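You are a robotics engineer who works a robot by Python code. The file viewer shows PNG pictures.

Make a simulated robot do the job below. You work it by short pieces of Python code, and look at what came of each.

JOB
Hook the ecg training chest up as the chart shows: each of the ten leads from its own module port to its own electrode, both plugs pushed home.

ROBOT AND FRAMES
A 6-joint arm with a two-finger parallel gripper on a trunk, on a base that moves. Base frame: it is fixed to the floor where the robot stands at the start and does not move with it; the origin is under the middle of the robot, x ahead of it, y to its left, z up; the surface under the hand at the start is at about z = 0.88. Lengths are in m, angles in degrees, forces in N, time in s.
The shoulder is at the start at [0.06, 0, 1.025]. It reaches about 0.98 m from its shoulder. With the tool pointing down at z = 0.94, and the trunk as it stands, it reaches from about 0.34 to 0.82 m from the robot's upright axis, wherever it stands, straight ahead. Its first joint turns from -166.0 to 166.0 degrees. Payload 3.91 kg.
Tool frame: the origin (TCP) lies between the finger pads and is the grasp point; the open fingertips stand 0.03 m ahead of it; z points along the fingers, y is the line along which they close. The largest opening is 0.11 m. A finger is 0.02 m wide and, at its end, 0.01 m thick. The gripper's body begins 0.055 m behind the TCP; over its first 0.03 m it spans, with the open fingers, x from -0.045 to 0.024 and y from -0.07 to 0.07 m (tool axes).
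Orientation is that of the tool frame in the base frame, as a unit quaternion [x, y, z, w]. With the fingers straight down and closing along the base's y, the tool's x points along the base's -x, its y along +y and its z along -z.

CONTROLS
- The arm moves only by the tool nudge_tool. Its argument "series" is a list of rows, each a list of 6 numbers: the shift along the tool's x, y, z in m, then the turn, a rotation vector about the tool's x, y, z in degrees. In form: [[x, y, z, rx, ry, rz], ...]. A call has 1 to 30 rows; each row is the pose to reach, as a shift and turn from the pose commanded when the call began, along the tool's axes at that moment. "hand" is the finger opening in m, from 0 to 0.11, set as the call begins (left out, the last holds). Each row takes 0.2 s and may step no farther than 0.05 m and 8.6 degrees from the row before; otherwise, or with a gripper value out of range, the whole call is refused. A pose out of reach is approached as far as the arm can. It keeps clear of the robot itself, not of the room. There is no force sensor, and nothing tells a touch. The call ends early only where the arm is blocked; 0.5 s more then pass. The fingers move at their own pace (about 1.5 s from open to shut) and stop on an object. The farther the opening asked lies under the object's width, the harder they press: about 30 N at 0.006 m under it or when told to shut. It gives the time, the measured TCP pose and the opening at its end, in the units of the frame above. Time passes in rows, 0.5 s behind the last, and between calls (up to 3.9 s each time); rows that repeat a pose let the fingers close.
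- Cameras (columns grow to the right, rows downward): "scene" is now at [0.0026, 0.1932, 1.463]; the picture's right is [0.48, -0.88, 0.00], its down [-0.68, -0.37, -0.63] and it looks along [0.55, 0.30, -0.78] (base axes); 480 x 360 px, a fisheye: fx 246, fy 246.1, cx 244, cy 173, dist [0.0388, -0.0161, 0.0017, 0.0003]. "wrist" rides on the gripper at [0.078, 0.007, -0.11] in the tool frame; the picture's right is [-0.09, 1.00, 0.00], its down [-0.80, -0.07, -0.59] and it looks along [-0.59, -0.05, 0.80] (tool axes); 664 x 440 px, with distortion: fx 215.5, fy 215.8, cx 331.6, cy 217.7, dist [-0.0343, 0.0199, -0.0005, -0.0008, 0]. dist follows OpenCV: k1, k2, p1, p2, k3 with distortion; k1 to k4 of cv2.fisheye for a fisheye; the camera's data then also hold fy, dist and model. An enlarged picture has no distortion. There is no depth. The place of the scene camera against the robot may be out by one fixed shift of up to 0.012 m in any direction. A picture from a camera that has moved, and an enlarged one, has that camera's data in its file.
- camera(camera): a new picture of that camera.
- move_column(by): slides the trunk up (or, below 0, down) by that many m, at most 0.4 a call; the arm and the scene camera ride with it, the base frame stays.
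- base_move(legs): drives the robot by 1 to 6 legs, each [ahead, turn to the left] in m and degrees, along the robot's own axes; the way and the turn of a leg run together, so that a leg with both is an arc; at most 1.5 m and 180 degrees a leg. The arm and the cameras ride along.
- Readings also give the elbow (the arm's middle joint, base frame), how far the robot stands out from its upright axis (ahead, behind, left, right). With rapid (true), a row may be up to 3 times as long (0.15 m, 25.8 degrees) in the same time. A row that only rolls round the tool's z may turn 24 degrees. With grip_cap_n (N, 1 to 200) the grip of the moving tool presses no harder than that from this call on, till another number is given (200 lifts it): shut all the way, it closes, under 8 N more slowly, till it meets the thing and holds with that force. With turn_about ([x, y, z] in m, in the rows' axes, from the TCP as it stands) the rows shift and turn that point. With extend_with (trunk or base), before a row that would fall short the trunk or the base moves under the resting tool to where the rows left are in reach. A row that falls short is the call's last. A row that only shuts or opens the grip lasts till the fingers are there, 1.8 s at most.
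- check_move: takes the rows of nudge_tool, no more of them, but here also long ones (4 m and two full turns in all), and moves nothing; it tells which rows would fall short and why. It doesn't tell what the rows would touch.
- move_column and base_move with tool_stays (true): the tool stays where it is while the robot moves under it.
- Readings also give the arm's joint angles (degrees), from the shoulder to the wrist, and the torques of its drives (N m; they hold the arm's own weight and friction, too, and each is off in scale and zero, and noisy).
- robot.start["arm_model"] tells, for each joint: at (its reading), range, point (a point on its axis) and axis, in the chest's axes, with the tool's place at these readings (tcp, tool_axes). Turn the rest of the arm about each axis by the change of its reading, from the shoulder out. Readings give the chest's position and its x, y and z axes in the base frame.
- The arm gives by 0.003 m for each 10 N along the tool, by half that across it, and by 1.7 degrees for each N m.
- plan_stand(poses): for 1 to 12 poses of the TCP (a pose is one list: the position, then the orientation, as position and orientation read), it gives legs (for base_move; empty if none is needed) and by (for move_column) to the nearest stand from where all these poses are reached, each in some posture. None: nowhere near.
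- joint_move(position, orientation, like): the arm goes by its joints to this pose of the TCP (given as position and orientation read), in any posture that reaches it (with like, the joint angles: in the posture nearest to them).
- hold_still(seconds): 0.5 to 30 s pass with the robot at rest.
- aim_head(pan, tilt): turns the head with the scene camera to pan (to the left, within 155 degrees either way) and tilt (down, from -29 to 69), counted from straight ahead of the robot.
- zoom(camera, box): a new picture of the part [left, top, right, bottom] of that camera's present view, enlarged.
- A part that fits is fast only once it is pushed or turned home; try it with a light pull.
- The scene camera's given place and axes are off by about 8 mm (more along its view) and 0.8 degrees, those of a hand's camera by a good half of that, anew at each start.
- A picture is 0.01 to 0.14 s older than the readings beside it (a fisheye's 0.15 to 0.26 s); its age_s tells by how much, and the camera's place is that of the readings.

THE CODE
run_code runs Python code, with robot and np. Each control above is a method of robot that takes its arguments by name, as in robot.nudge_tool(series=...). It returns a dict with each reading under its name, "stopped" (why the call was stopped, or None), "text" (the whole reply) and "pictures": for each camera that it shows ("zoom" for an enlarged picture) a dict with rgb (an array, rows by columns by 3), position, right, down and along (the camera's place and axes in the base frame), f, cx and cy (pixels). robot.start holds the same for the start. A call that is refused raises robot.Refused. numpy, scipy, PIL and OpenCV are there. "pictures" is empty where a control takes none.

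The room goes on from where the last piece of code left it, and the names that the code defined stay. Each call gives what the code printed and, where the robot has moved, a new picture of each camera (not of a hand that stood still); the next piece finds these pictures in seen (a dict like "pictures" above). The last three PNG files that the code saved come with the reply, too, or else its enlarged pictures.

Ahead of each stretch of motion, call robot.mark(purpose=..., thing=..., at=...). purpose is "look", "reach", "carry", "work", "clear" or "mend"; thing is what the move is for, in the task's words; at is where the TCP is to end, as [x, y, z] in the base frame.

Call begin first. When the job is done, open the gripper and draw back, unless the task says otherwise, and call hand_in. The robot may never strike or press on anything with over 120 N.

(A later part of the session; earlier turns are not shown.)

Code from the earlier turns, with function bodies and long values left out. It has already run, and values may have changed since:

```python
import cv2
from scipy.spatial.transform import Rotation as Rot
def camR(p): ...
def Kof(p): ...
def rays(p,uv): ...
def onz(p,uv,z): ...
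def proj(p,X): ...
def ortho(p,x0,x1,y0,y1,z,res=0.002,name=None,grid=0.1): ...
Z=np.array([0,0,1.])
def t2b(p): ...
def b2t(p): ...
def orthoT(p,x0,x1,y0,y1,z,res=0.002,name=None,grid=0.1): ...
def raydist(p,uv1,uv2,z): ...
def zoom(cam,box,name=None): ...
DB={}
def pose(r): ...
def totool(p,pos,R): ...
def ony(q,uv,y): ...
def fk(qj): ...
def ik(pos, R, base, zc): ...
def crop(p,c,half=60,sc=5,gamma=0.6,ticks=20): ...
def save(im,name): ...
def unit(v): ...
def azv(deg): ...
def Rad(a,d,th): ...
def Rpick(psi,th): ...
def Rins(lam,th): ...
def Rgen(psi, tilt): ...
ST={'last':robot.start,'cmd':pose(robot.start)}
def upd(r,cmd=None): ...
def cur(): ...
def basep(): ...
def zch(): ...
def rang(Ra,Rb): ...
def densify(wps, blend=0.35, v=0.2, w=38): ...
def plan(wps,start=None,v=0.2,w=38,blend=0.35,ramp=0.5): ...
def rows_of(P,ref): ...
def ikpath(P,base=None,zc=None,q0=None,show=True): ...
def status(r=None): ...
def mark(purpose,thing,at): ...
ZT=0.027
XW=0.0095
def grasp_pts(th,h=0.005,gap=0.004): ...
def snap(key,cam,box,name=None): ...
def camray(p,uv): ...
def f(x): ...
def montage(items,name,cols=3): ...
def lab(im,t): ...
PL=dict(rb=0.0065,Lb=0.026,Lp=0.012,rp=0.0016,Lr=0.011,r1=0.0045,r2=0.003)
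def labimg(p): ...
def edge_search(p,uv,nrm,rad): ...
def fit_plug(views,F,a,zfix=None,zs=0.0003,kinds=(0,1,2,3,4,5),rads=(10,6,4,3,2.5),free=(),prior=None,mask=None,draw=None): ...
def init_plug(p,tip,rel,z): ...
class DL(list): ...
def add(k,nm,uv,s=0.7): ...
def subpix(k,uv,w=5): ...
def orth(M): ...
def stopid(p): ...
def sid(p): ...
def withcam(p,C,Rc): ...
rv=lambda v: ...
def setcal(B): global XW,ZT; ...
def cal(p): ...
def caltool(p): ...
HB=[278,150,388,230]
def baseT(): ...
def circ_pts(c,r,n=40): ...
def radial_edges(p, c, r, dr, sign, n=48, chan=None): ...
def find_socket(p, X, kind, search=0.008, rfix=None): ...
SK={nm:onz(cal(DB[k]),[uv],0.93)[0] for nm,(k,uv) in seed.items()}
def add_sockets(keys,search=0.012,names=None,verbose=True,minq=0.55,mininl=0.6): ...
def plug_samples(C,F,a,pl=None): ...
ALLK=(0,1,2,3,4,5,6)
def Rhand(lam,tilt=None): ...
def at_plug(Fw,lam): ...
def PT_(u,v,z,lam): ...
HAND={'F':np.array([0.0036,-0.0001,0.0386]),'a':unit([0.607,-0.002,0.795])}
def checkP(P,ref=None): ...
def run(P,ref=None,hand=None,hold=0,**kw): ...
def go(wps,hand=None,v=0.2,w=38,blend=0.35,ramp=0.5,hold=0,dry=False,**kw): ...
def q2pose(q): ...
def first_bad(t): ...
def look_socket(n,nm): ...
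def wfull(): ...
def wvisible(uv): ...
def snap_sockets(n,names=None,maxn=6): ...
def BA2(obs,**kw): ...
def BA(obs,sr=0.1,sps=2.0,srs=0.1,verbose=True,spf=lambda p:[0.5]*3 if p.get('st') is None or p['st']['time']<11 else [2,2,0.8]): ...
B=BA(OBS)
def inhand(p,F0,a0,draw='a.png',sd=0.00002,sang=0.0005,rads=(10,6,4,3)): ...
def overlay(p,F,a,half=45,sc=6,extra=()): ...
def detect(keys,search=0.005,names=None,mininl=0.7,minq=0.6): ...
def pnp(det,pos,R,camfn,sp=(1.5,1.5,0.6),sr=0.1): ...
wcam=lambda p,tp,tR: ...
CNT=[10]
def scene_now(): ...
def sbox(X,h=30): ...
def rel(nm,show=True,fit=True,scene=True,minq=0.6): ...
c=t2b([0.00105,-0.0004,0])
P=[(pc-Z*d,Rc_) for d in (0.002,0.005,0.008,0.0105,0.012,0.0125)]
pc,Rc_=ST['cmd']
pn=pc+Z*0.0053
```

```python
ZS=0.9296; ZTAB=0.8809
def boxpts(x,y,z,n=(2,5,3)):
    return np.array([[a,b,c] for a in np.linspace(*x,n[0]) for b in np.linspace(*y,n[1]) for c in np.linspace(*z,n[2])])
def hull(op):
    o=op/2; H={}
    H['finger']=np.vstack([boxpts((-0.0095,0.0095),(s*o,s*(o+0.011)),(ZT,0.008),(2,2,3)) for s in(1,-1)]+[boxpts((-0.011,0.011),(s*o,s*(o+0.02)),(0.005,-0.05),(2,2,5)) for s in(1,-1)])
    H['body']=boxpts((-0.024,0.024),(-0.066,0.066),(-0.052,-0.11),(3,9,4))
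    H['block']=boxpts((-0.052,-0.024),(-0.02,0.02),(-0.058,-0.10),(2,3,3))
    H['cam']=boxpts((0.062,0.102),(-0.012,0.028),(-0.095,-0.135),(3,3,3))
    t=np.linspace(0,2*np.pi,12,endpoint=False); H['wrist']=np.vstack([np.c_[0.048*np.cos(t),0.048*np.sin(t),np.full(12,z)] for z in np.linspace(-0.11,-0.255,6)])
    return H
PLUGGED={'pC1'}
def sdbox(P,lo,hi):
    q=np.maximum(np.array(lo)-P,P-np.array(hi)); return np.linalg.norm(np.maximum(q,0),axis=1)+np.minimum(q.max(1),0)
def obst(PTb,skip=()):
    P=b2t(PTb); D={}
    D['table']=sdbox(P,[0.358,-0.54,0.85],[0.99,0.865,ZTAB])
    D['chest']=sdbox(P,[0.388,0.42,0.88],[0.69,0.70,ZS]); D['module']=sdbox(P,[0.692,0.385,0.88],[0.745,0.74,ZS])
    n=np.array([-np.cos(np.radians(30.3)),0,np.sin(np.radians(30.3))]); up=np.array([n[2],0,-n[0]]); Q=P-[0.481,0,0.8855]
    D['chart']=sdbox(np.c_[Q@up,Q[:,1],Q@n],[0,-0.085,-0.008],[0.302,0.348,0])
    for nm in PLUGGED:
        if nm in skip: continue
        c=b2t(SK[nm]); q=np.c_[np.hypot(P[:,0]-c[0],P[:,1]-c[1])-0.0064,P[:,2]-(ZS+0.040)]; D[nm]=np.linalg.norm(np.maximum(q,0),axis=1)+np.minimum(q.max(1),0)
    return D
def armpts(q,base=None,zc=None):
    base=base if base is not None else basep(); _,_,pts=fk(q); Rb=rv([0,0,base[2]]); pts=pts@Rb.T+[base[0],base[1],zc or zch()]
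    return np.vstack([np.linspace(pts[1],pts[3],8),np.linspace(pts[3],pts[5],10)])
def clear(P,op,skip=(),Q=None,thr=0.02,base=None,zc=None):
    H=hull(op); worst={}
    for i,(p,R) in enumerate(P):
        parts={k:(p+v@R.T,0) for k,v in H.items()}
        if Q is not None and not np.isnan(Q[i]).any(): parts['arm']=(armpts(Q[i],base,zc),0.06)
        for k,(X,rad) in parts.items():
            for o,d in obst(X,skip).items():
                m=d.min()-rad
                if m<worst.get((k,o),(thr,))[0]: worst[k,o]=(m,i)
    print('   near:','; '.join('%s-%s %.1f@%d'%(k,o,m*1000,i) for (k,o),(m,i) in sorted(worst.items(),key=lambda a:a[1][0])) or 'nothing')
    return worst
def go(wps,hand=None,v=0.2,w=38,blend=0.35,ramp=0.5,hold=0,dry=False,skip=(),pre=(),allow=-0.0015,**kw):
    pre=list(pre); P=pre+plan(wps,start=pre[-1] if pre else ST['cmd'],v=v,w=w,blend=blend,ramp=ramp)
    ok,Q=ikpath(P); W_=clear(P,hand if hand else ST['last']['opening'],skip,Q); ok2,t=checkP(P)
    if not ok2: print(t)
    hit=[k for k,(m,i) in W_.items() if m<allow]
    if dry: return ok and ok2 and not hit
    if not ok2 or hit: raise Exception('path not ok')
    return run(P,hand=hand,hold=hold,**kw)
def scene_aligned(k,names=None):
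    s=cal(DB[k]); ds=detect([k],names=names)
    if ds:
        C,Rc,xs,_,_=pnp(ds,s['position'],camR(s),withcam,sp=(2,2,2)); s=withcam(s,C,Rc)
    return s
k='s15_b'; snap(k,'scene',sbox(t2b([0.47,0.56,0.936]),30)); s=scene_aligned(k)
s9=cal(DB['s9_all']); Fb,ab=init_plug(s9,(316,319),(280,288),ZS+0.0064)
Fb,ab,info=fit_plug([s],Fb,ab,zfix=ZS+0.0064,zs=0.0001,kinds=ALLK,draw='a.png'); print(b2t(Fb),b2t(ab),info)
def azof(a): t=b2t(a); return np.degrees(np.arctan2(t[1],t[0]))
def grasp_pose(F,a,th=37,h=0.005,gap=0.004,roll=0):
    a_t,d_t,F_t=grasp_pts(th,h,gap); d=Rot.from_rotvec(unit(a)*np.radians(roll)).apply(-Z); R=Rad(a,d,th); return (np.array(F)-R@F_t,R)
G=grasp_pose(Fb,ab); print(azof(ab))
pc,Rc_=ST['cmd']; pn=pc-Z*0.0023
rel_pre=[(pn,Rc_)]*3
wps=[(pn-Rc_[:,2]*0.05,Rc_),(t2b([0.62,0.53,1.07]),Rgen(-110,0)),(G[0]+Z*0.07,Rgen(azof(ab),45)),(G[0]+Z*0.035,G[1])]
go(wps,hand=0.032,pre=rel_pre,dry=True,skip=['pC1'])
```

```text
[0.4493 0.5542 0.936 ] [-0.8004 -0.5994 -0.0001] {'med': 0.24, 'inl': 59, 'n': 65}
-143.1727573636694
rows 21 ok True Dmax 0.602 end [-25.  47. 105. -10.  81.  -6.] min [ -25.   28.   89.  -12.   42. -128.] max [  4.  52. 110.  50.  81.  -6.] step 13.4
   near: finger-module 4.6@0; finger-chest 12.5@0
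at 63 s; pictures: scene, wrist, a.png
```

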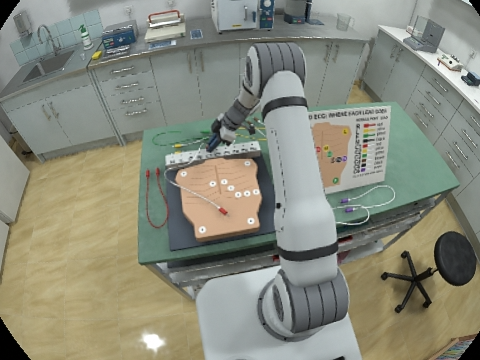

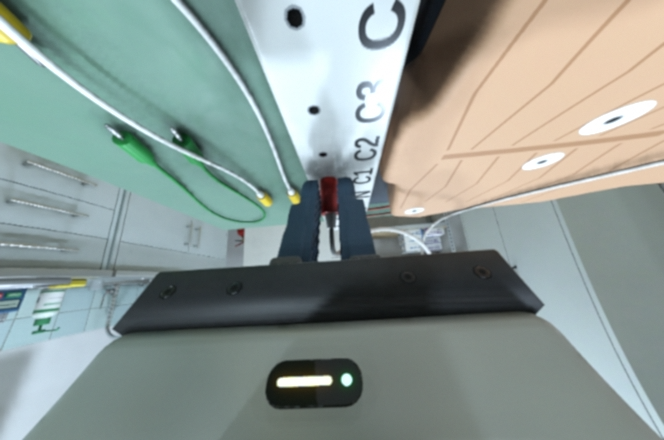

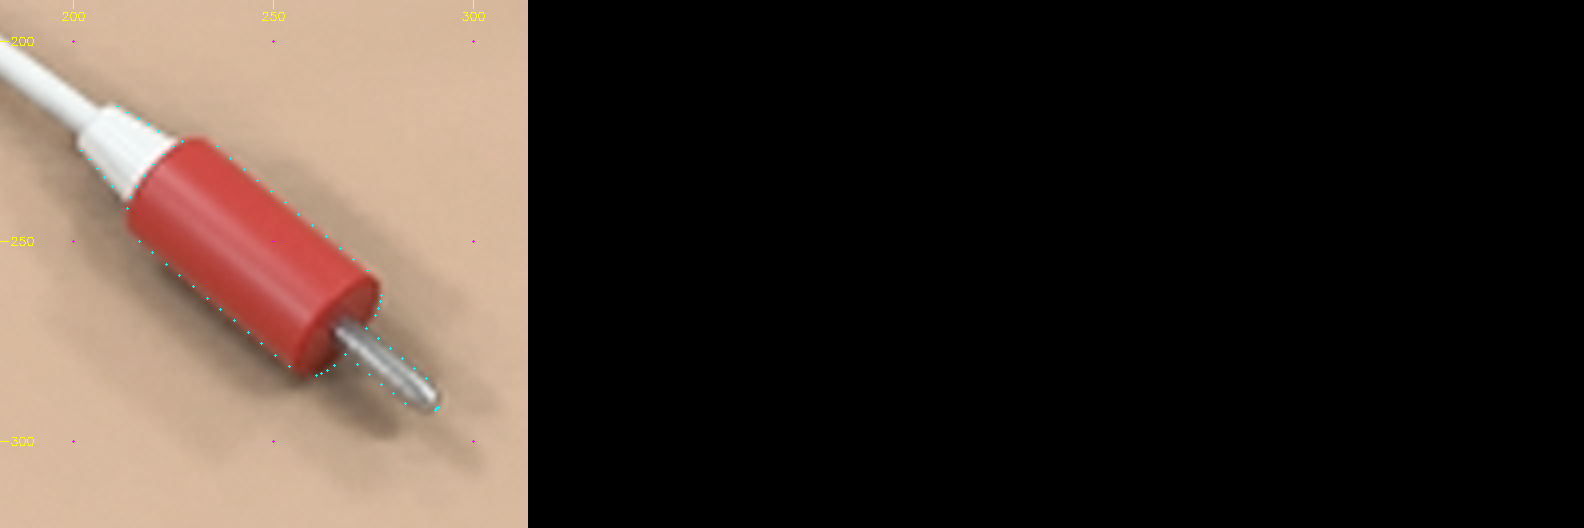

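```python
def pickwps(G,psi,th=37): return [(G[0]+Z*0.075,Rgen(psi,90-th-8)),(G[0]+Z*0.03,G[1]),(G[0]+Z*0.0015,G[1])]
mark('clear','C1 plug in port C1',pn-Rc_[:,2]*0.05)
r=go([(pn-Rc_[:,2]*0.05,Rc_)],hand=0.032,pre=rel_pre,skip=['pC1'],v=0.15,ramp=0.3)
mark('reach','C1 lead, second plug',G[0])
r=go([(t2b([0.62,0.53,1.07]),Rgen(-110,0))]+pickwps(G,azof(ab)),ramp=0.6)
def check_grasp(F,a,zaxis,zs=0.0003,th=37):
    CNT[0]+=1; n=CNT[0]; p=snap('w%d_g'%n,'wrist',HB); w=cal(p); tp,tR=cur(); ims=DL()
    F1,a1,info=fit_plug([w],F,a,zfix=zaxis,zs=zs,kinds=ALLK,draw=ims,rads=(22,14,8,5,3,2.5),mask=lambda p,S,K:np.where(K==1,0.4,1.0))
    F2,a2,info2=fit_plug([w],F1,a1,kinds=(0,2,4,3,5),rads=(3,2.5),prior=lambda F,a:[a[2]/0.004],mask=None)
    a_t,d_t,F_t=grasp_pts(th); Ft=(F1-tp)@tR; at_=a1@tR
    print('#%d'%n,'plug',b2t(F1),'az %.1f'%azof(a1),info,'z by size %.4f'%F2[2]); print('   offset from nominal grasp mm: along %.1f down %.1f side %.1f; yaw %.1f'%((Ft-F_t)@a_t*1000,(Ft-F_t)@d_t*1000,Ft[1]*1000,np.degrees(at_[1])),'corner above surface %.1f'%(((tp+tR@[-XW,0,ZT])[2]-(zaxis-0.0064))*1000))
    ims.append(p['rgb']); montage(ims,'a.png',2); ST['g']=dict(F=F1,a=a1,z2=F2[2],th=th); return F1,a1
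F1,a1_=check_grasp(Fb,ab,ZS+0.0062)
```

```text
rows 7 ok True Dmax 0.602 end [   5.   48.   89.   47.   56. -126.] min [   2.   48.   89.   47.   52. -128.] max [   5.   52.   89.   50.   56. -126.] step 1.5
   near: finger-module 4.6@0; finger-chest 12.5@0
t 65.3 stop None tcpT [0.7266 0.5287 1.0029] err(mm,T) [-2.   0.7  0.4] rot err [0.08 0.44 0.18] open 0.0316 zc 1.175 q [4.4, 48.3, 0.0, 89.3, 46.4, 56.7, -125.8] tau [0.62, -27.07, -0.13, -6.17, 0.49, 0.45, -0.01]
rows 18 ok True Dmax 0.597 end [-25.  51. 104. -10.  78.  -5.] min [ -25.   27.   90.  -12.   42. -125.] max [  4.  51. 110.  46.  80.  -5.] step 13.6
   near: finger-chest 2.9@17
t 69.4 stop None tcpT [0.473  0.5718 0.9586] err(mm,T) [-2.4 -2.   1.2] rot err [-0.12  0.36  0.09] open 0.0316 zc 1.1745 q [-24.9, 50.6, 0.0, 104.2, -9.9, 78.1, -5.3] tau [0.44, -23.69, -0.04, -3.68, 0.0, 0.84, -0.07]
#16 plug [0.4485 0.5554 0.9359] az -143.3 {'med': 0.25, 'inl': 50, 'n': 51} z by size 0.9362
   offset from nominal grasp mm: along -3.4 down 3.0 side 1.6; yaw 0.2 corner above surface 4.4
at 69 s; pictures: scene, wrist, a.png
```

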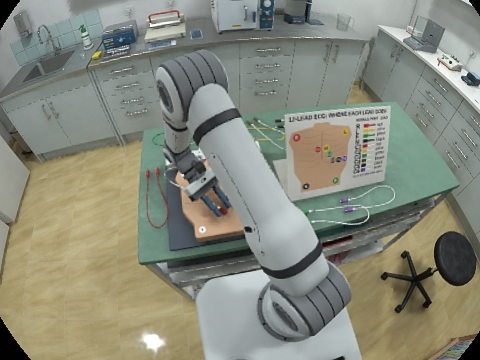

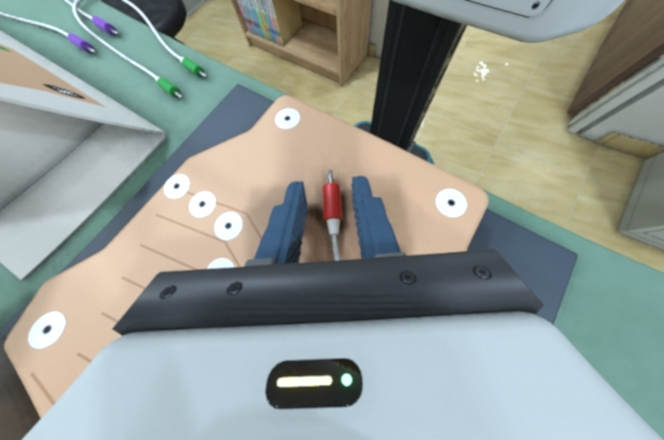

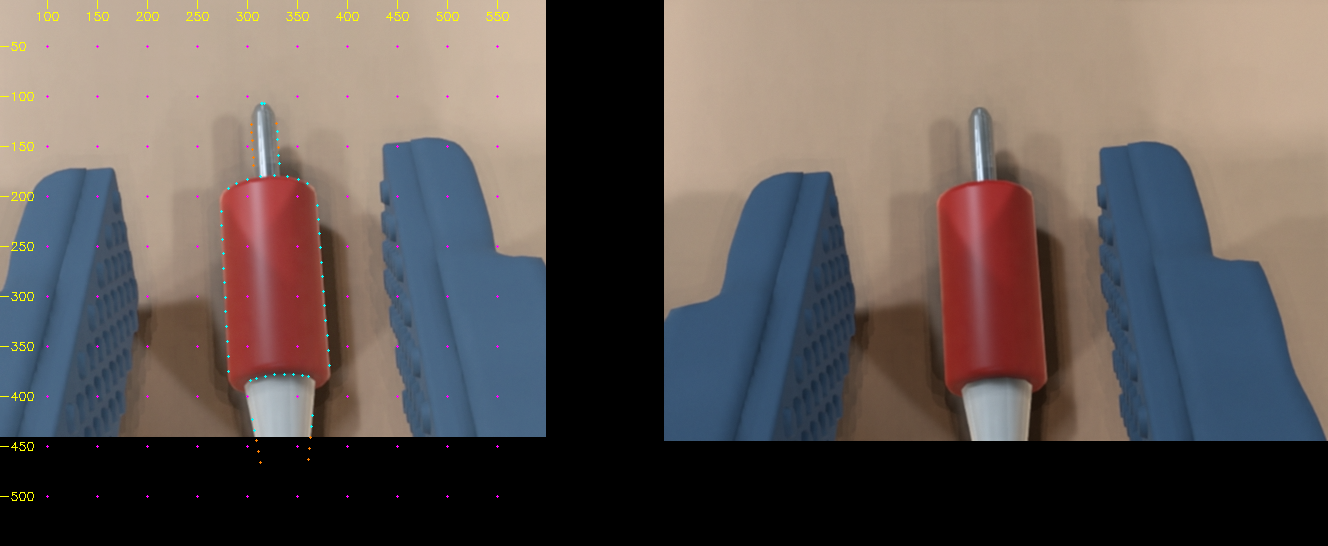

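```python
def settle(th=37,h=0.005,gap=0.004,roll=0):
    g=ST['g']; G=grasp_pose(g['F'],g['a'],th,h,gap,roll); pc,Rc_=ST['cmd']; tp,tR=cur(); d=G[0]-tp
    Rn=G[1] if rang(G[1],Rc_)>0.8 else Rc_
    P=plan([(pc+d,Rn)],start=ST['cmd'],v=0.05,w=20,ramp=0.2); return run(P)
def close_on():
    g=ST['g']; tp,tR=cur(); F0=(g['F']-tp)@tR; a0=g['a']@tR; F0[1]=0; a0[1]=0; a0=unit(a0)
    r=run([ST['cmd']],hand=0.0); tp2,tR2=cur(); d_t=unit([-a0[2],0,a0[0]]); F0=F0-d_t*(((tp2-tp)@tR)@d_t)*0.5
    CNT[0]+=1; p=snap('w%d_p'%CNT[0],'wrist',HB); ims=DL()
    Fh,ah,info=inhand(p,F0,a0,ims,rads=(14,10,6,4,3)); ims.append(p['rgb']); montage(ims,'a.png',2)
    HAND.update(F=Fh,a=ah,ref=p); a_t,d_t,F_t=grasp_pts(g['th']); print('in hand',Fh,ah,info,'along %.1f down %.1f'%((Fh-F_t)@a_t*1000,(Fh-F_t)@d_t*1000),'finger low corner above face %.1f'%((Fh-[XW,0,ZT])@ah*1000))
settle(); F1,a1_=check_grasp(F1,a1_,ZS+0.0062)
```

```text
t 70.0 stop None tcpT [0.4758 0.5754 0.955 ] err(mm,T) [-1.3 -1.6  0.6] rot err [-0.12  0.36  0.09] open 0.0316 zc 1.1745 q [-25.2, 51.3, 0.0, 103.3, -9.6, 78.2, -5.2] tau [0.35, -24.64, 0.03, -3.76, 0.02, 0.92, -0.02]
#17 plug [0.4489 0.5546 0.936 ] az -143.3 {'med': 0.35, 'inl': 55, 'n': 55} z by size 0.9363
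   offset from nominal grasp mm: along 1.2 down -0.6 side -0.5; yaw 0.3 corner above surface 0.8
at 70 s; pictures: scene, wrist, a.png
```

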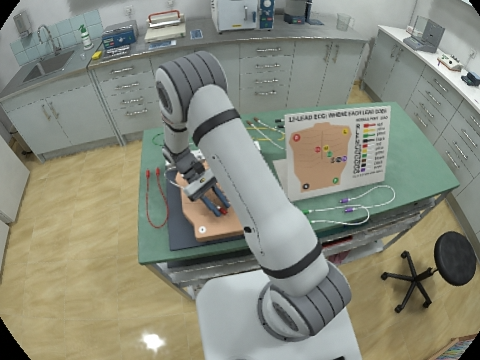

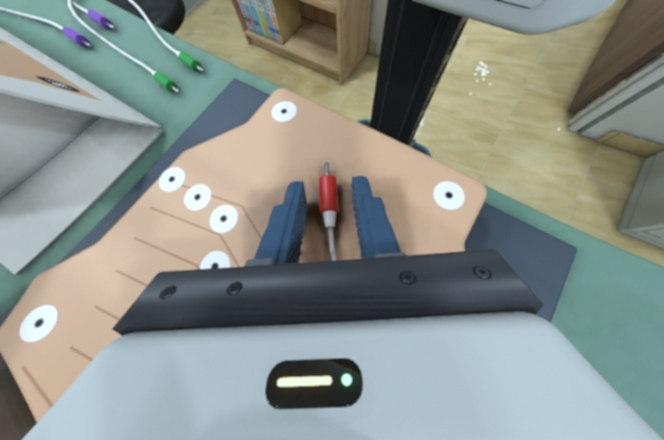

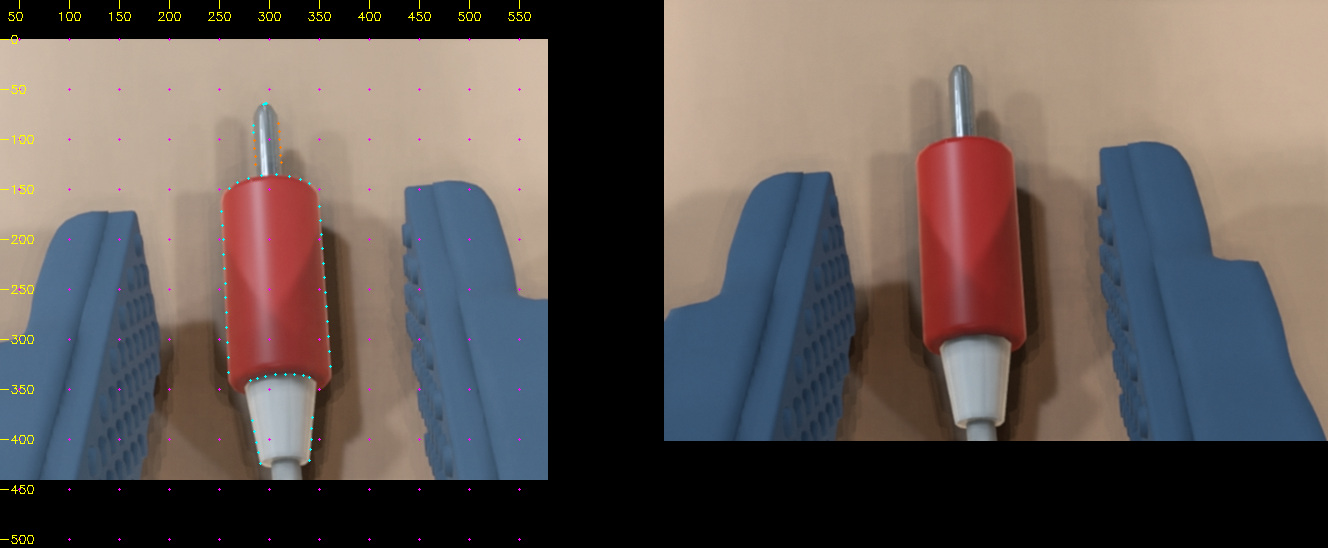

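```python
close_on()
def tip_at(X,lam):
    R=Rhand(lam); return (np.array(X)-R@(HAND['F']+HAND['a']*PL['Lp']),R)
def insert_wps(nm,lam,h=0.006): return [tip_at(SK[nm]+Z*0.035,lam),tip_at(SK[nm]+Z*h,lam)]
pc,Rc_=ST['cmd']
wps=[(pc+Z*0.035,Rc_),(t2b([0.50,0.585,1.03]),Rgen(-130,5))]+insert_wps('eC1',-110)
assert ST['last']['opening']>0.009
mark('carry','C1 lead to electrode C1',wps[-1][0]-Z*0.02)
r=go(wps,v=0.12,ramp=0.7)
save(cv2.imread('a.png')[...,::-1],'b.png')
e=rel('eC1')
```

```text
t 70.8 stop None tcpT [0.4757 0.5761 0.9548] err(mm,T) [-1.4 -0.9  0.4] rot err [-0.12  0.36  0.09] open 0.0113 zc 1.1745 q [-25.1, 51.3, 0.0, 103.4, -9.7, 78.1, -5.2] tau [0.49, -24.64, -0.09, -3.8, 0.0, 0.92, -0.03]
in hand [ 0.0045 -0.      0.0377] [ 0.6012 -0.0004  0.7991] {'med': 0.3, 'inl': 31, 'n': 31} along 0.2 down -0.7 finger low corner above face 4.2
rows 19 ok True Dmax 0.537 end [   1.   33.  130.   85.   35. -151.] min [ -25.   22.  103.  -10.   22. -151.] max [  1.  51. 131.  85.  80.  -5.] step 24.5
   near: finger-chest 3.3@0
t 75.1 stop None tcpT [0.5662 0.5636 0.9827] err(mm,T) [-1.6  0.9  0.7] rot err [-0.16  0.09  0.24] open 0.0113 zc 1.1745 q [0.4, 33.2, 0.0, 129.7, 85.3, 34.5, -150.6] tau [0.29, -19.64, -0.01, -4.15, 0.21, 0.57, -0.01]
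#19 pnp ['eC3', 'eC1', 'eC2', 'eN', 'pC2', 'pC3'] corr [ 0.63 -1.38 -0.07] sd [0.05 0.08 0.07] res max 0.2 | inhand d [-0.01 -0.03 -0.02] [ 0.     0.004 -0.   ] {'med': 0.26, 'inl': 26, 'n': 30}
   TIP-HOLE mm [-1.11 -0.61  6.59] axis tilt [-0.27 -0.12]
at 75 s; pictures: scene, wrist, b.png, a.png
```

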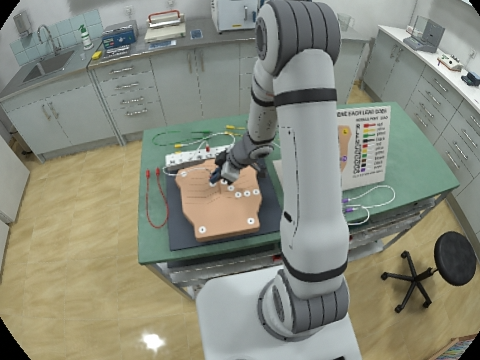

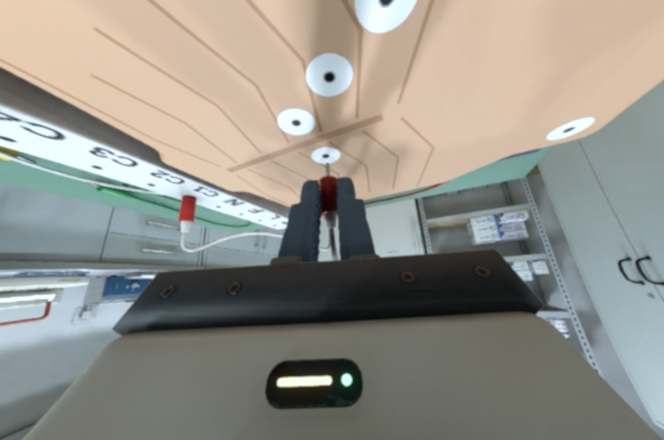

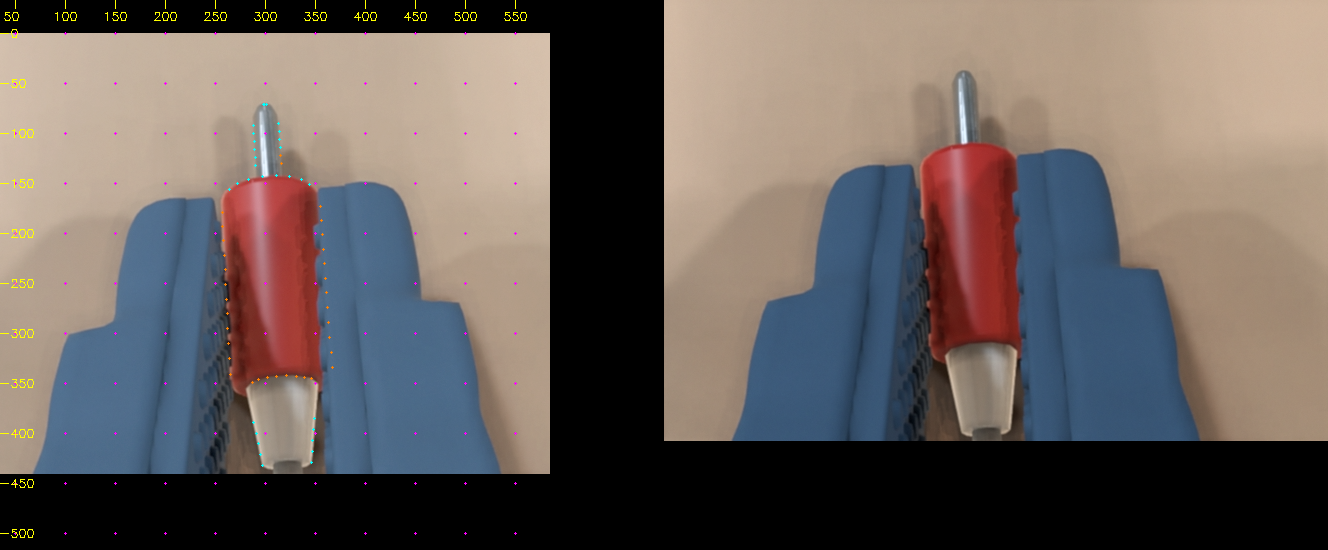

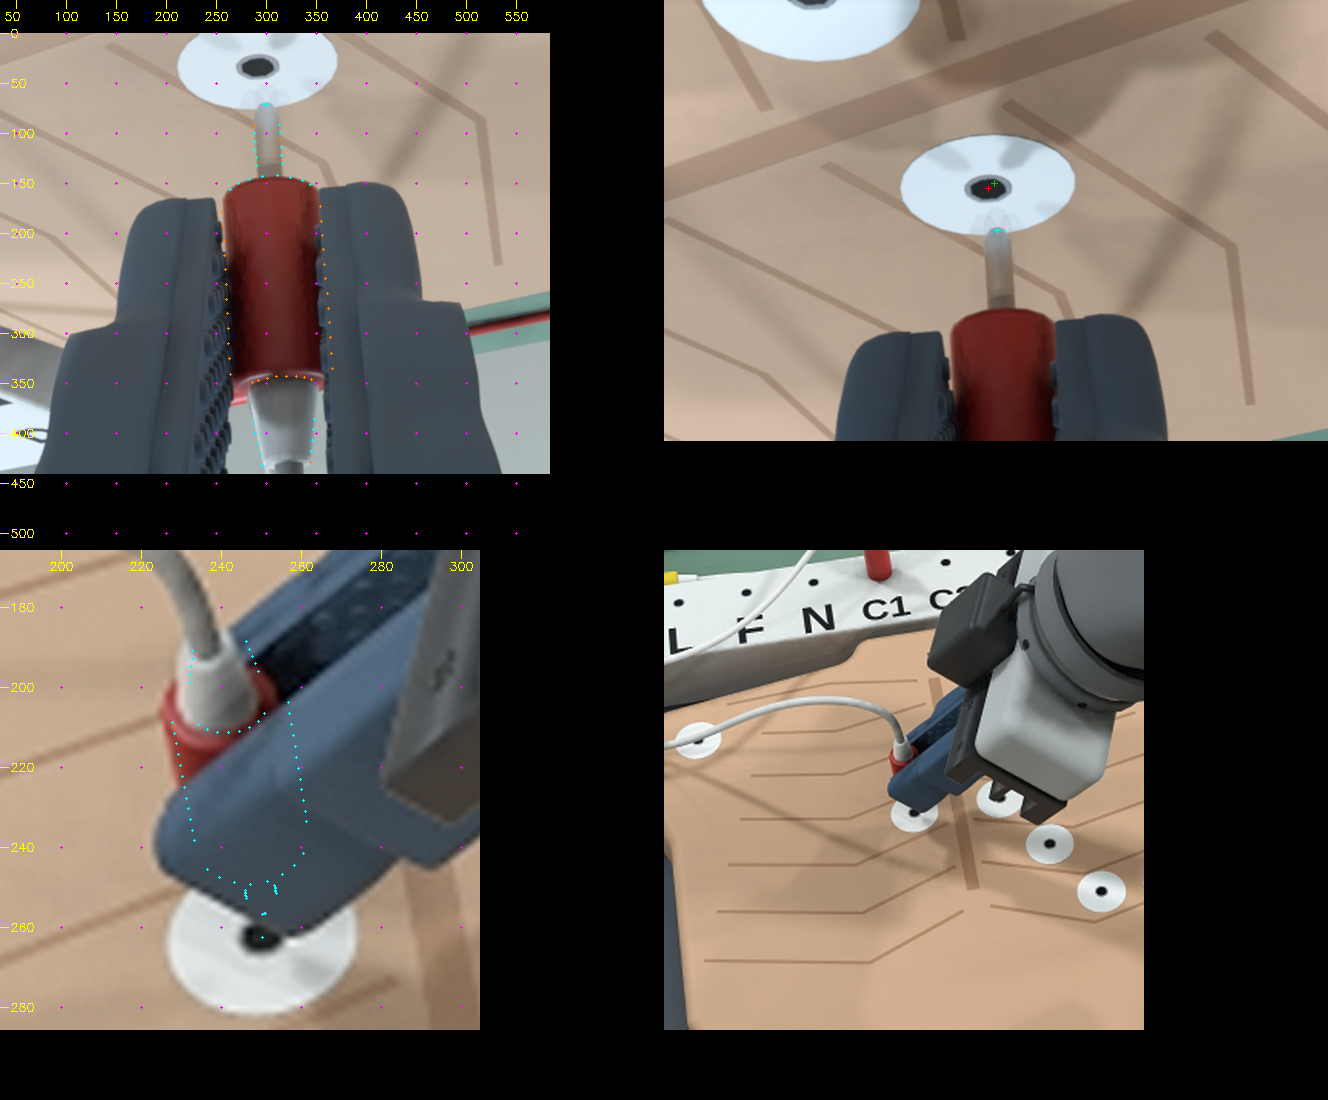

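```python
DOFF=0.0006; DEPTH=0.0139
def dworld(): 
    d=cur()[1][:,2].copy(); d[2]=0; return unit(d)
def insert(nm,thing,gain=0.9,e=None):
    e=(ST['rel']['e'] if e is None else e)+DOFF*dworld(); pc,Rc_=ST['cmd']; z0=cur()[0][2]; c=-gain*np.r_[e[:2],0]; h=e[2]
    mark('work',thing+': push home',cur()[0]+c-Z*(h+DEPTH))
    ds=[0.2*h,0.5*h,0.8*h,h+0.001,h+0.004,h+0.007]; cs=[0.6,1,1,1,1,1]
    run([(pc+c*k-Z*d,Rc_) for d,k in zip(ds,cs)])
    dep=z0-cur()[0][2]-h; print('   depth after first feed %.1f mm'%(dep*1000))
    if dep<0.002:
        rel(nm); raise Exception('pin did not enter')
    D=h+DEPTH
    run([(pc+c-Z*d,Rc_) for d in (h+0.010,h+0.0135,h+0.017,D+0.005,D+0.0058)])
    e1=rel(nm,show=False,scene=False,fit=True); ST['seat']=(cur()[0],e1)
    if e1[2]>-0.0130: rel(nm); raise Exception('not seated')
    pull(nm,thing)
def pull(nm,thing):
    pc,Rc_=ST['cmd']; zs=cur()[0][2]; lag=zs-pc[2]; pn=pc+Z*lag
    mark('work',thing+': light pull',cur()[0])
    run([(pn-Z*0.003,Rc_),(pn,Rc_),(pn+Z*0.0017,Rc_),(pn+Z*0.0022,Rc_)])
    e2=rel(nm); ST['neutral']=(pn,Rc_); print('   PULL: rose %.2f mm'%((e2[2]-ST['seat'][1][2])*1000))
    if e2[2]-ST['seat'][1][2]>0.0004: raise Exception('came loose')
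    PLUGGED.add(nm)
insert('eC1','C1 plug in electrode C1')
```

```text
t 76.9 stop None tcpT [0.5668 0.5627 0.9688] err(mm,T) [-1.9 -0.   0.4] rot err [ 0.17 -0.04  0.24] open 0.0113 zc 1.1745 q [0.6, 35.3, 0.0, 129.3, 87.7, 34.8, -153.7] tau [1.63, -18.22, 0.04, -3.43, 0.06, -0.31, -0.02]
   depth after first feed 7.3 mm
t 78.2 stop None tcpT [0.5657 0.5617 0.9616] err(mm,T) [-2.9 -1.   5.9] rot err [ 0.52 -0.28  0.29] open 0.0113 zc 1.1746 q [0.7, 36.6, 0.0, 129.3, 90.1, 35.0, -156.5] tau [0.95, -12.12, 0.05, -0.52, -0.38, -1.26, -0.1]
#20 pnp ['eC4', 'eC3', 'eC2', 'eN', 'pC2', 'pC3'] corr [ 1.52 -0.19  0.57] sd [0.04 0.06 0.06] res max 0.7 | inhand d [-0.14  0.03 -0.19] [-0.     0.005 -0.   ] {'med': 0.37, 'inl': 17, 'n': 18}
   TIP-HOLE mm [ -0.43  -0.73 -13.4 ] axis tilt [0.07 0.54]
t 79.2 stop None tcpT [0.5666 0.5632 0.9621] err(mm,T) [-2.   0.5 -1.7] rot err [-0.39  0.23  0.34] open 0.0113 zc 1.1741 q [0.3, 36.1, 0.0, 129.2, 88.6, 34.1, -154.5] tau [0.17, -24.27, 0.02, -4.83, 0.47, 1.57, -0.06]
#21 pnp ['eC4', 'eC3', 'eC2', 'eN', 'pC3'] corr [ 0.99 -1.22  0.44] sd [0.04 0.06 0.07] res max 0.6 | inhand d [-0.08  0.   -0.11] [-0.     0.004 -0.   ] {'med': 0.33, 'inl': 18, 'n': 18}
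   TIP-HOLE mm [ -0.51  -0.98 -13.46] axis tilt [-0.44 -0.33]
   PULL: rose -0.06 mm
at 79 s; pictures: scene, wrist, a.png
```

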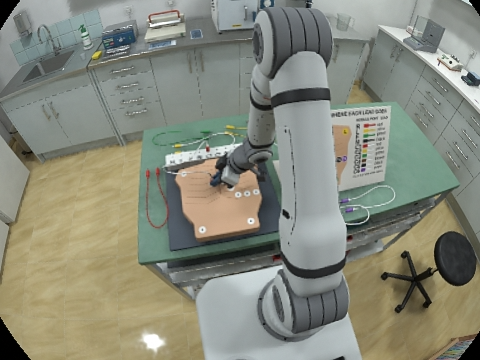

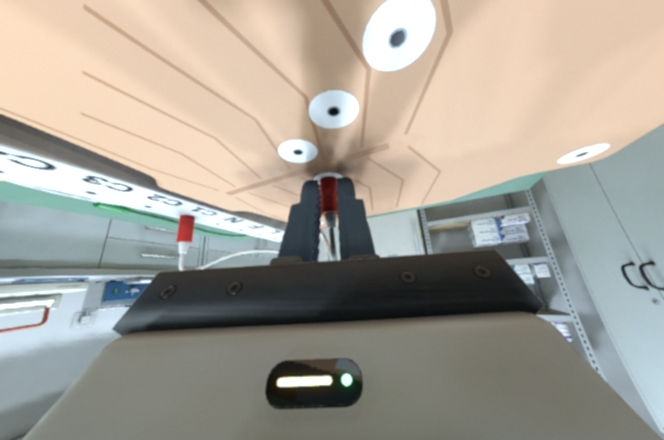

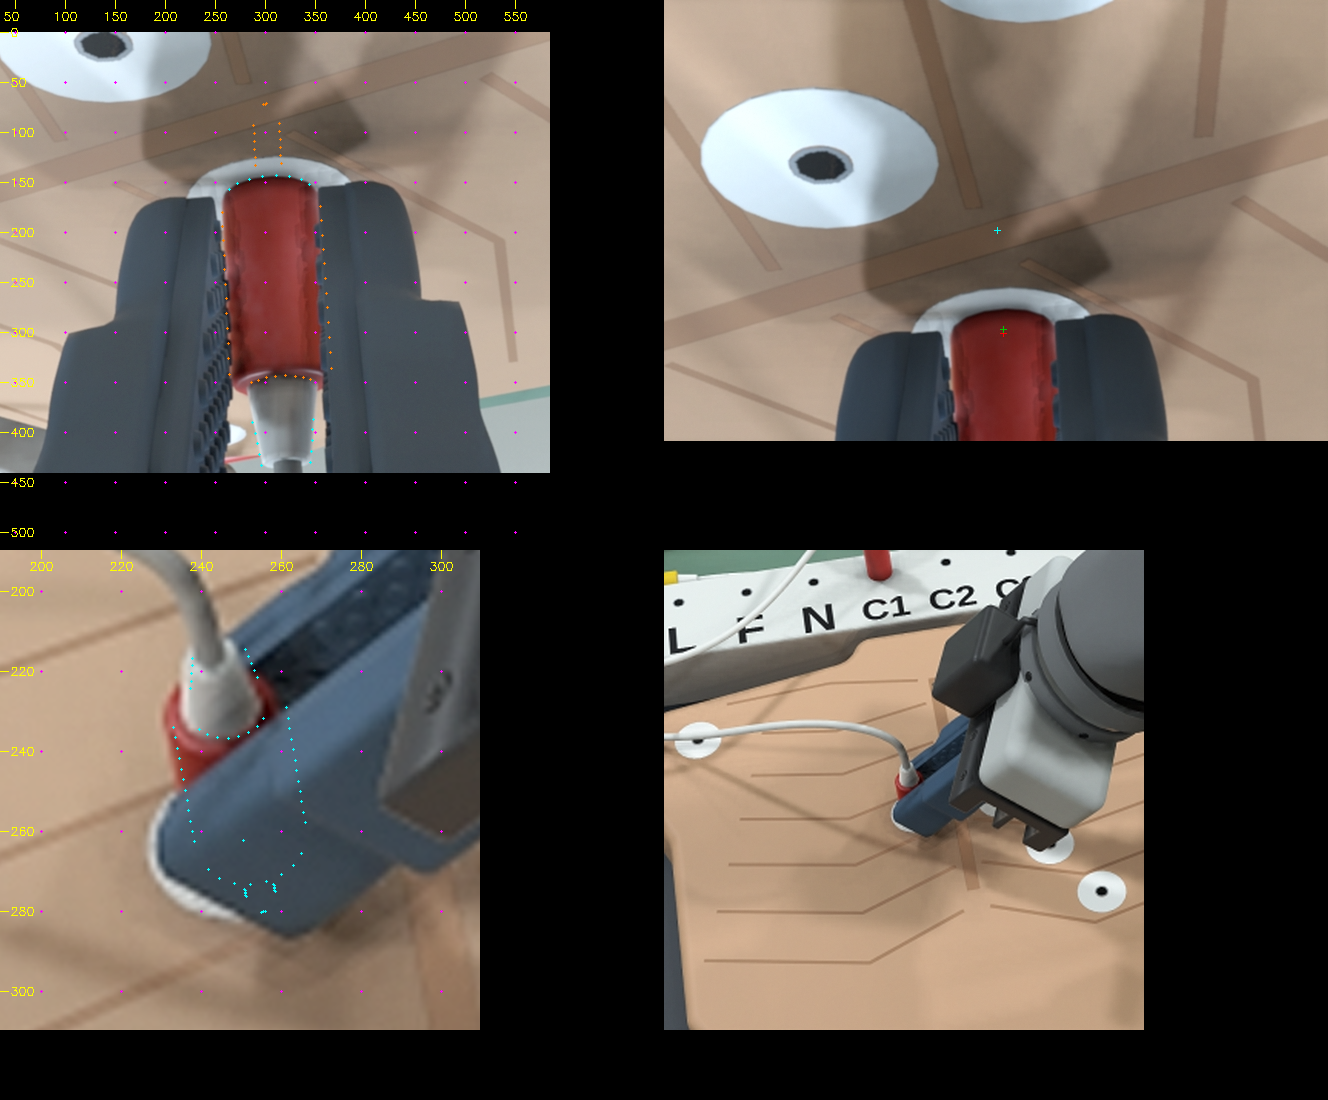

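```python
DOFF=0.0008
s=B['camof'](DB['s0_c3']); save(DB['s0_c3']['rgb'],'b.png')
ZA=ZTAB+0.0064
print([ (nm,B['L'][nm][2].round(4)) for nm in ['purAF','purBF','redAF','cc']], b2t(B['L']['cc']),b2t(B['L']['tc']))
```

```text
[('purAF', np.float64(0.8872)), ('purBF', np.float64(0.8872)), ('redAF', np.float64(0.8872)), ('cc', np.float64(0.8857))] [ 0.481  -0.0817  0.8857] [ 0.3656 -0.5418  0.877 ]
at 79 s; pictures: b.png
```

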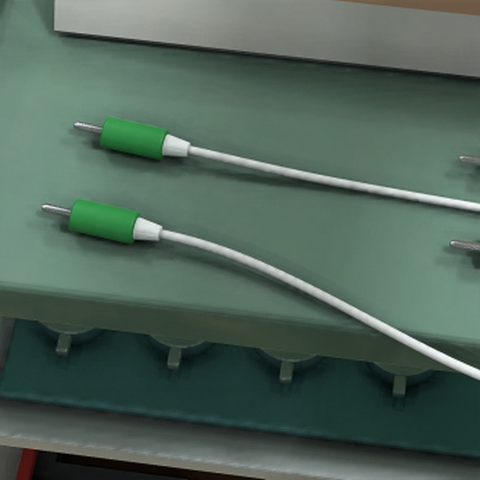

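```python
ZA=0.8868
for tip,rl in [((42,209),(161,234)),((74,125),(190,150))]:
    F,a=init_plug(s,tip,rl,ZA); F,a,info=fit_plug([s],F,a,zfix=ZA,zs=0.0001,kinds=ALLK); print(b2t(F),azof(a),info)
    if tip[0]==42: Fb,ab=F,a
def Rzx(az,tilt,xaz):
    z=azv(az)*np.sin(np.radians(tilt))-Z*np.cos(np.radians(tilt)); x=azv(xaz); x=unit(x-z*(x@z)); return np.stack([x,np.cross(z,x),z],1)
def release(thing,nm,op=0.03,back=0.05,up=0.0,dry=False):
    pn,Rc_=ST['neutral']; tgt=pn-Rc_[:,2]*back+Z*up
    mark('clear',thing,tgt)
    return go([(tgt,Rc_)],hand=op,pre=[(pn,Rc_)]*3,skip=[nm],v=0.15,ramp=0.3,dry=dry)
G=grasp_pose(Fb,ab); pn,Rc_=ST['neutral']
wps=[(t2b([0.48,0.47,1.07]),Rzx(75,45,170)),(G[0]+Z*0.08,Rgen(azof(ab),50)),(G[0]+Z*0.03,G[1]),(G[0]+Z*0.003,G[1])]
go([(pn-Rc_[:,2]*0.05,Rc_)]+wps,hand=0.03,dry=True,skip=['eC1'],w=42)
```

```text
[0.3891 0.3095 0.8868] 84.46953546063695 {'med': 0.18, 'inl': 62, 'n': 65}
[0.4291 0.3054 0.8868] 83.92798180763425 {'med': 0.21, 'inl': 60, 'n': 65}
rows 26 ok True Dmax 0.438 end [ 54.  51. 122.  38.  58.   5.] min [   1.   20.  122.   36.   35. -154.] max [ 54.  51. 139.  87.  61.  10.] step 9.1
   near: finger-table 3.9@25; finger-chest 11.8@0
at 79 s; pictures: scene, wrist
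```

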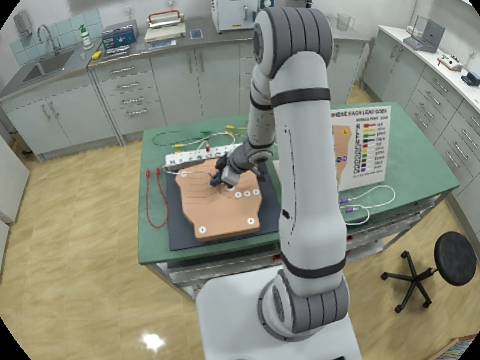

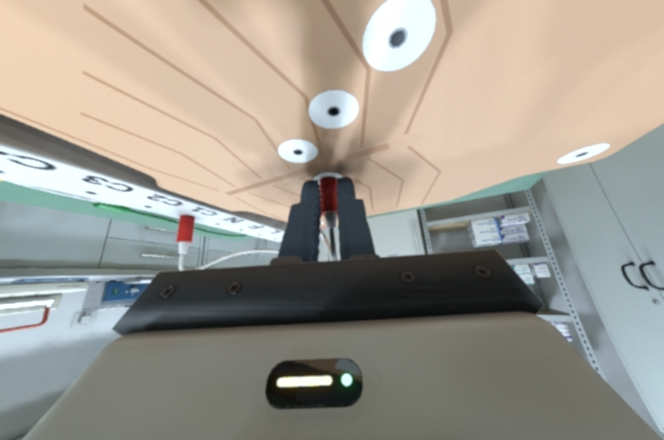

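```python
release('C1 plug in electrode C1','eC1')
mark('reach','C3 lead, first plug',G[0])
r=go(wps,w=42,ramp=0.6)
F1,a1_=check_grasp(Fb,ab,ZA)
snap('s22_all','scene',[135,120,285,260],'b.png')
```

```text
rows 7 ok True Dmax 0.401 end [   5.   30.  131.   79.   36. -148.] min [   1.   30.  129.   79.   35. -155.] max [   5.   36.  131.   89.   36. -148.] step 3.8
   near: finger-chest 3.3@0
t 81.0 stop None tcpT [0.5552 0.533  1.0029] err(mm,T) [-3.1 -1.5  1.3] rot err [-0.03  0.15  0.19] open 0.0302 zc 1.1743 q [4.7, 29.7, 0.0, 131.2, 78.5, 36.3, -147.2] tau [0.58, -17.9, 0.08, -4.11, 0.23, 0.56, 0.0]
rows 26 ok True Dmax 0.438 end [ 54.  51. 122.  38.  58.   5.] min [   5.   20.  122.   36.   36. -146.] max [ 54.  51. 139.  79.  61.   9.] step 8.6
   near: finger-table 3.9@25
t 86.5 stop None tcpT [0.385  0.2744 0.9095] err(mm,T) [-0.9 -2.7 -0.2] rot err [0.23 0.08 0.34] open 0.0302 zc 1.1743 q [54.5, 51.1, 0.0, 122.3, 37.9, 58.3, 5.2] tau [0.37, -22.71, 0.08, -1.29, 0.25, 0.86, -0.08]
#22 plug [0.3877 0.3072 0.8868] az 84.2 {'med': 0.23, 'inl': 52, 'n': 53} z by size 0.8864
   offset from nominal grasp mm: along 0.2 down 3.0 side -0.3; yaw 0.6 corner above surface 4.3
at 87 s; pictures: scene, wrist, a.png, b.png
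```

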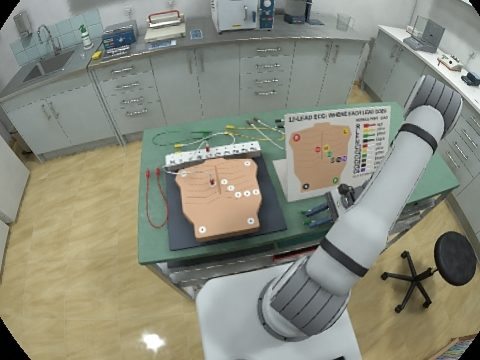

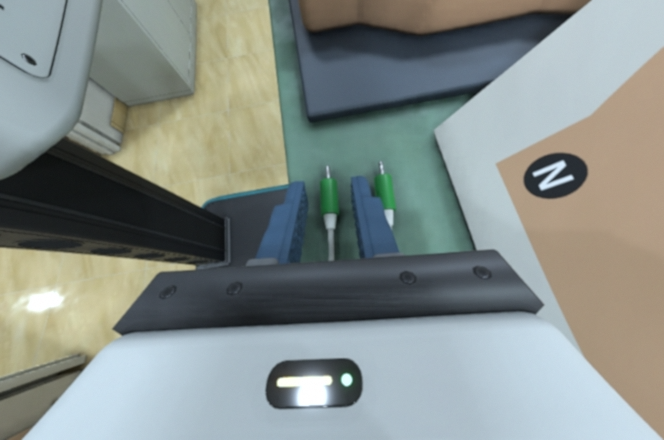

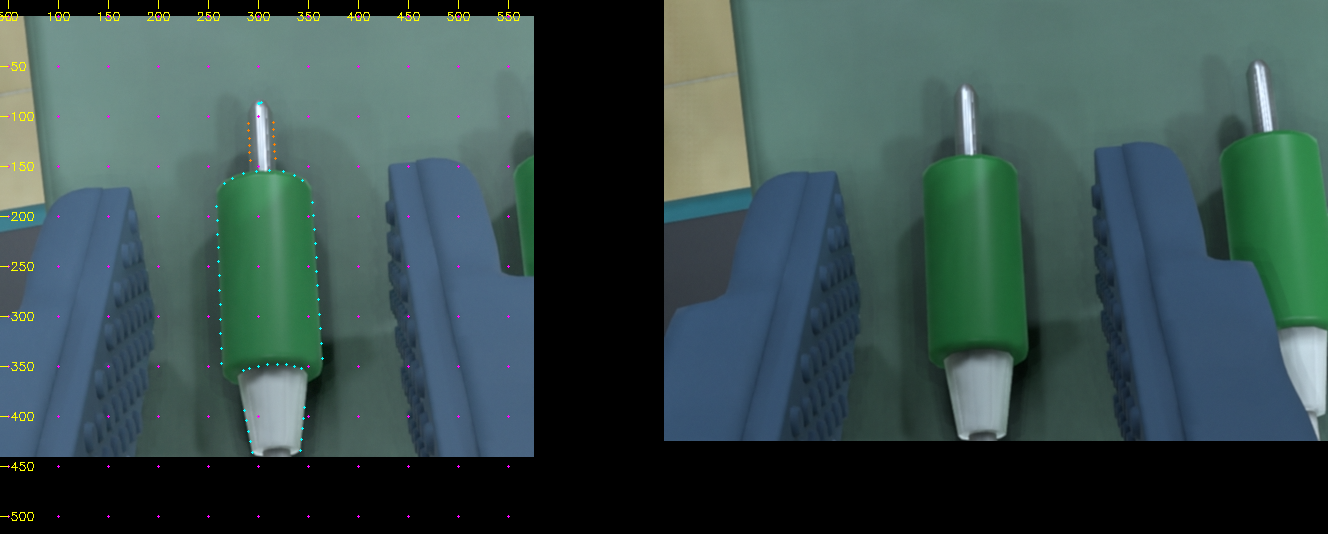

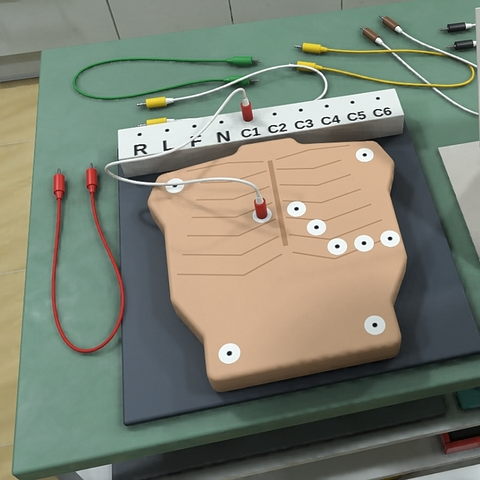

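```python
def settle(th=37,h=0.005,gap=0.004,roll=0,gain=0.85):
    g=ST['g']; G=grasp_pose(g['F'],g['a'],th,h,gap,roll); pc,Rc_=ST['cmd']; tp,tR=cur(); d=(G[0]-tp)*gain
    Rn=G[1] if rang(G[1],Rc_)>1.2 else Rc_
    P=plan([(pc+d,Rn)],start=ST['cmd'],v=0.05,w=20,ramp=0.2); return run(P)
ZA=0.8864; ST['g']['F'][2]=ZA
settle(); F1,a1_=check_grasp(F1,a1_,ZA); close_on()
pc,Rc_=ST['cmd']
up=[(pc+Z*0.06,Rc_),(t2b([0.40,0.26,1.15]),Rgen(85,12)),PT_(0.47,0.33,1.36,85),PT_(0.46,0.585,1.385,60)]
go(up,v=0.16,w=35,ramp=1.0,blend=0.5,dry=True)
```

```text
t 87.2 stop None tcpT [0.3847 0.2755 0.9098] err(mm,T) [-0.8 -2.5  1.9] rot err [0.02 0.32 0.02] open 0.0302 zc 1.1743 q [54.1, 50.2, 0.0, 123.4, 38.4, 56.0, 5.5] tau [0.04, -21.88, 0.07, -1.3, 0.23, 0.8, -0.09]
#23 plug [0.3874 0.3075 0.8882] az 84.2 {'med': 0.24, 'inl': 51, 'n': 53} z by size 0.8882
   offset from nominal grasp mm: along 0.2 down 0.6 side -0.4; yaw 0.0 corner above surface 4.4
t 87.9 stop None tcpT [0.3847 0.2759 0.9095] err(mm,T) [-0.7 -2.   1.6] rot err [0.02 0.32 0.02] open 0.0116 zc 1.1743 q [54.1, 50.3, 0.0, 123.4, 38.5, 55.9, 5.5] tau [0.59, -21.79, -0.02, -1.63, 0.13, 0.89, -0.05]
in hand [ 0.0035 -0.0008  0.0384] [ 0.5958 -0.0252  0.8027] {'med': 0.22, 'inl': 21, 'n': 25} along 0.2 down 0.5 finger low corner above face 4.3
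rows 29 ok False Dmax 0.627 end [-33.  10.  83. -19. 119. 149.] min [-33. -11.  83. -32.  54.   5.] max [ 54.  50. 131.  39. 119. 149.] step 8.4
   near: finger-table 4.7@0
would fall short: row 26, 27, 28, 29 (row 26: joint 5 at its end (1 is at the shoulder); short by 0.011 m and 1.0 degrees; no clear posture reaches the last pose from here; it does with the tool turned by [15.0, -2.0, 0.0] degrees about the base axes; with extend_with the robot looks for a place from which the rows are in reach)
at 88 s; pictures: scene, wrist, a.png
```

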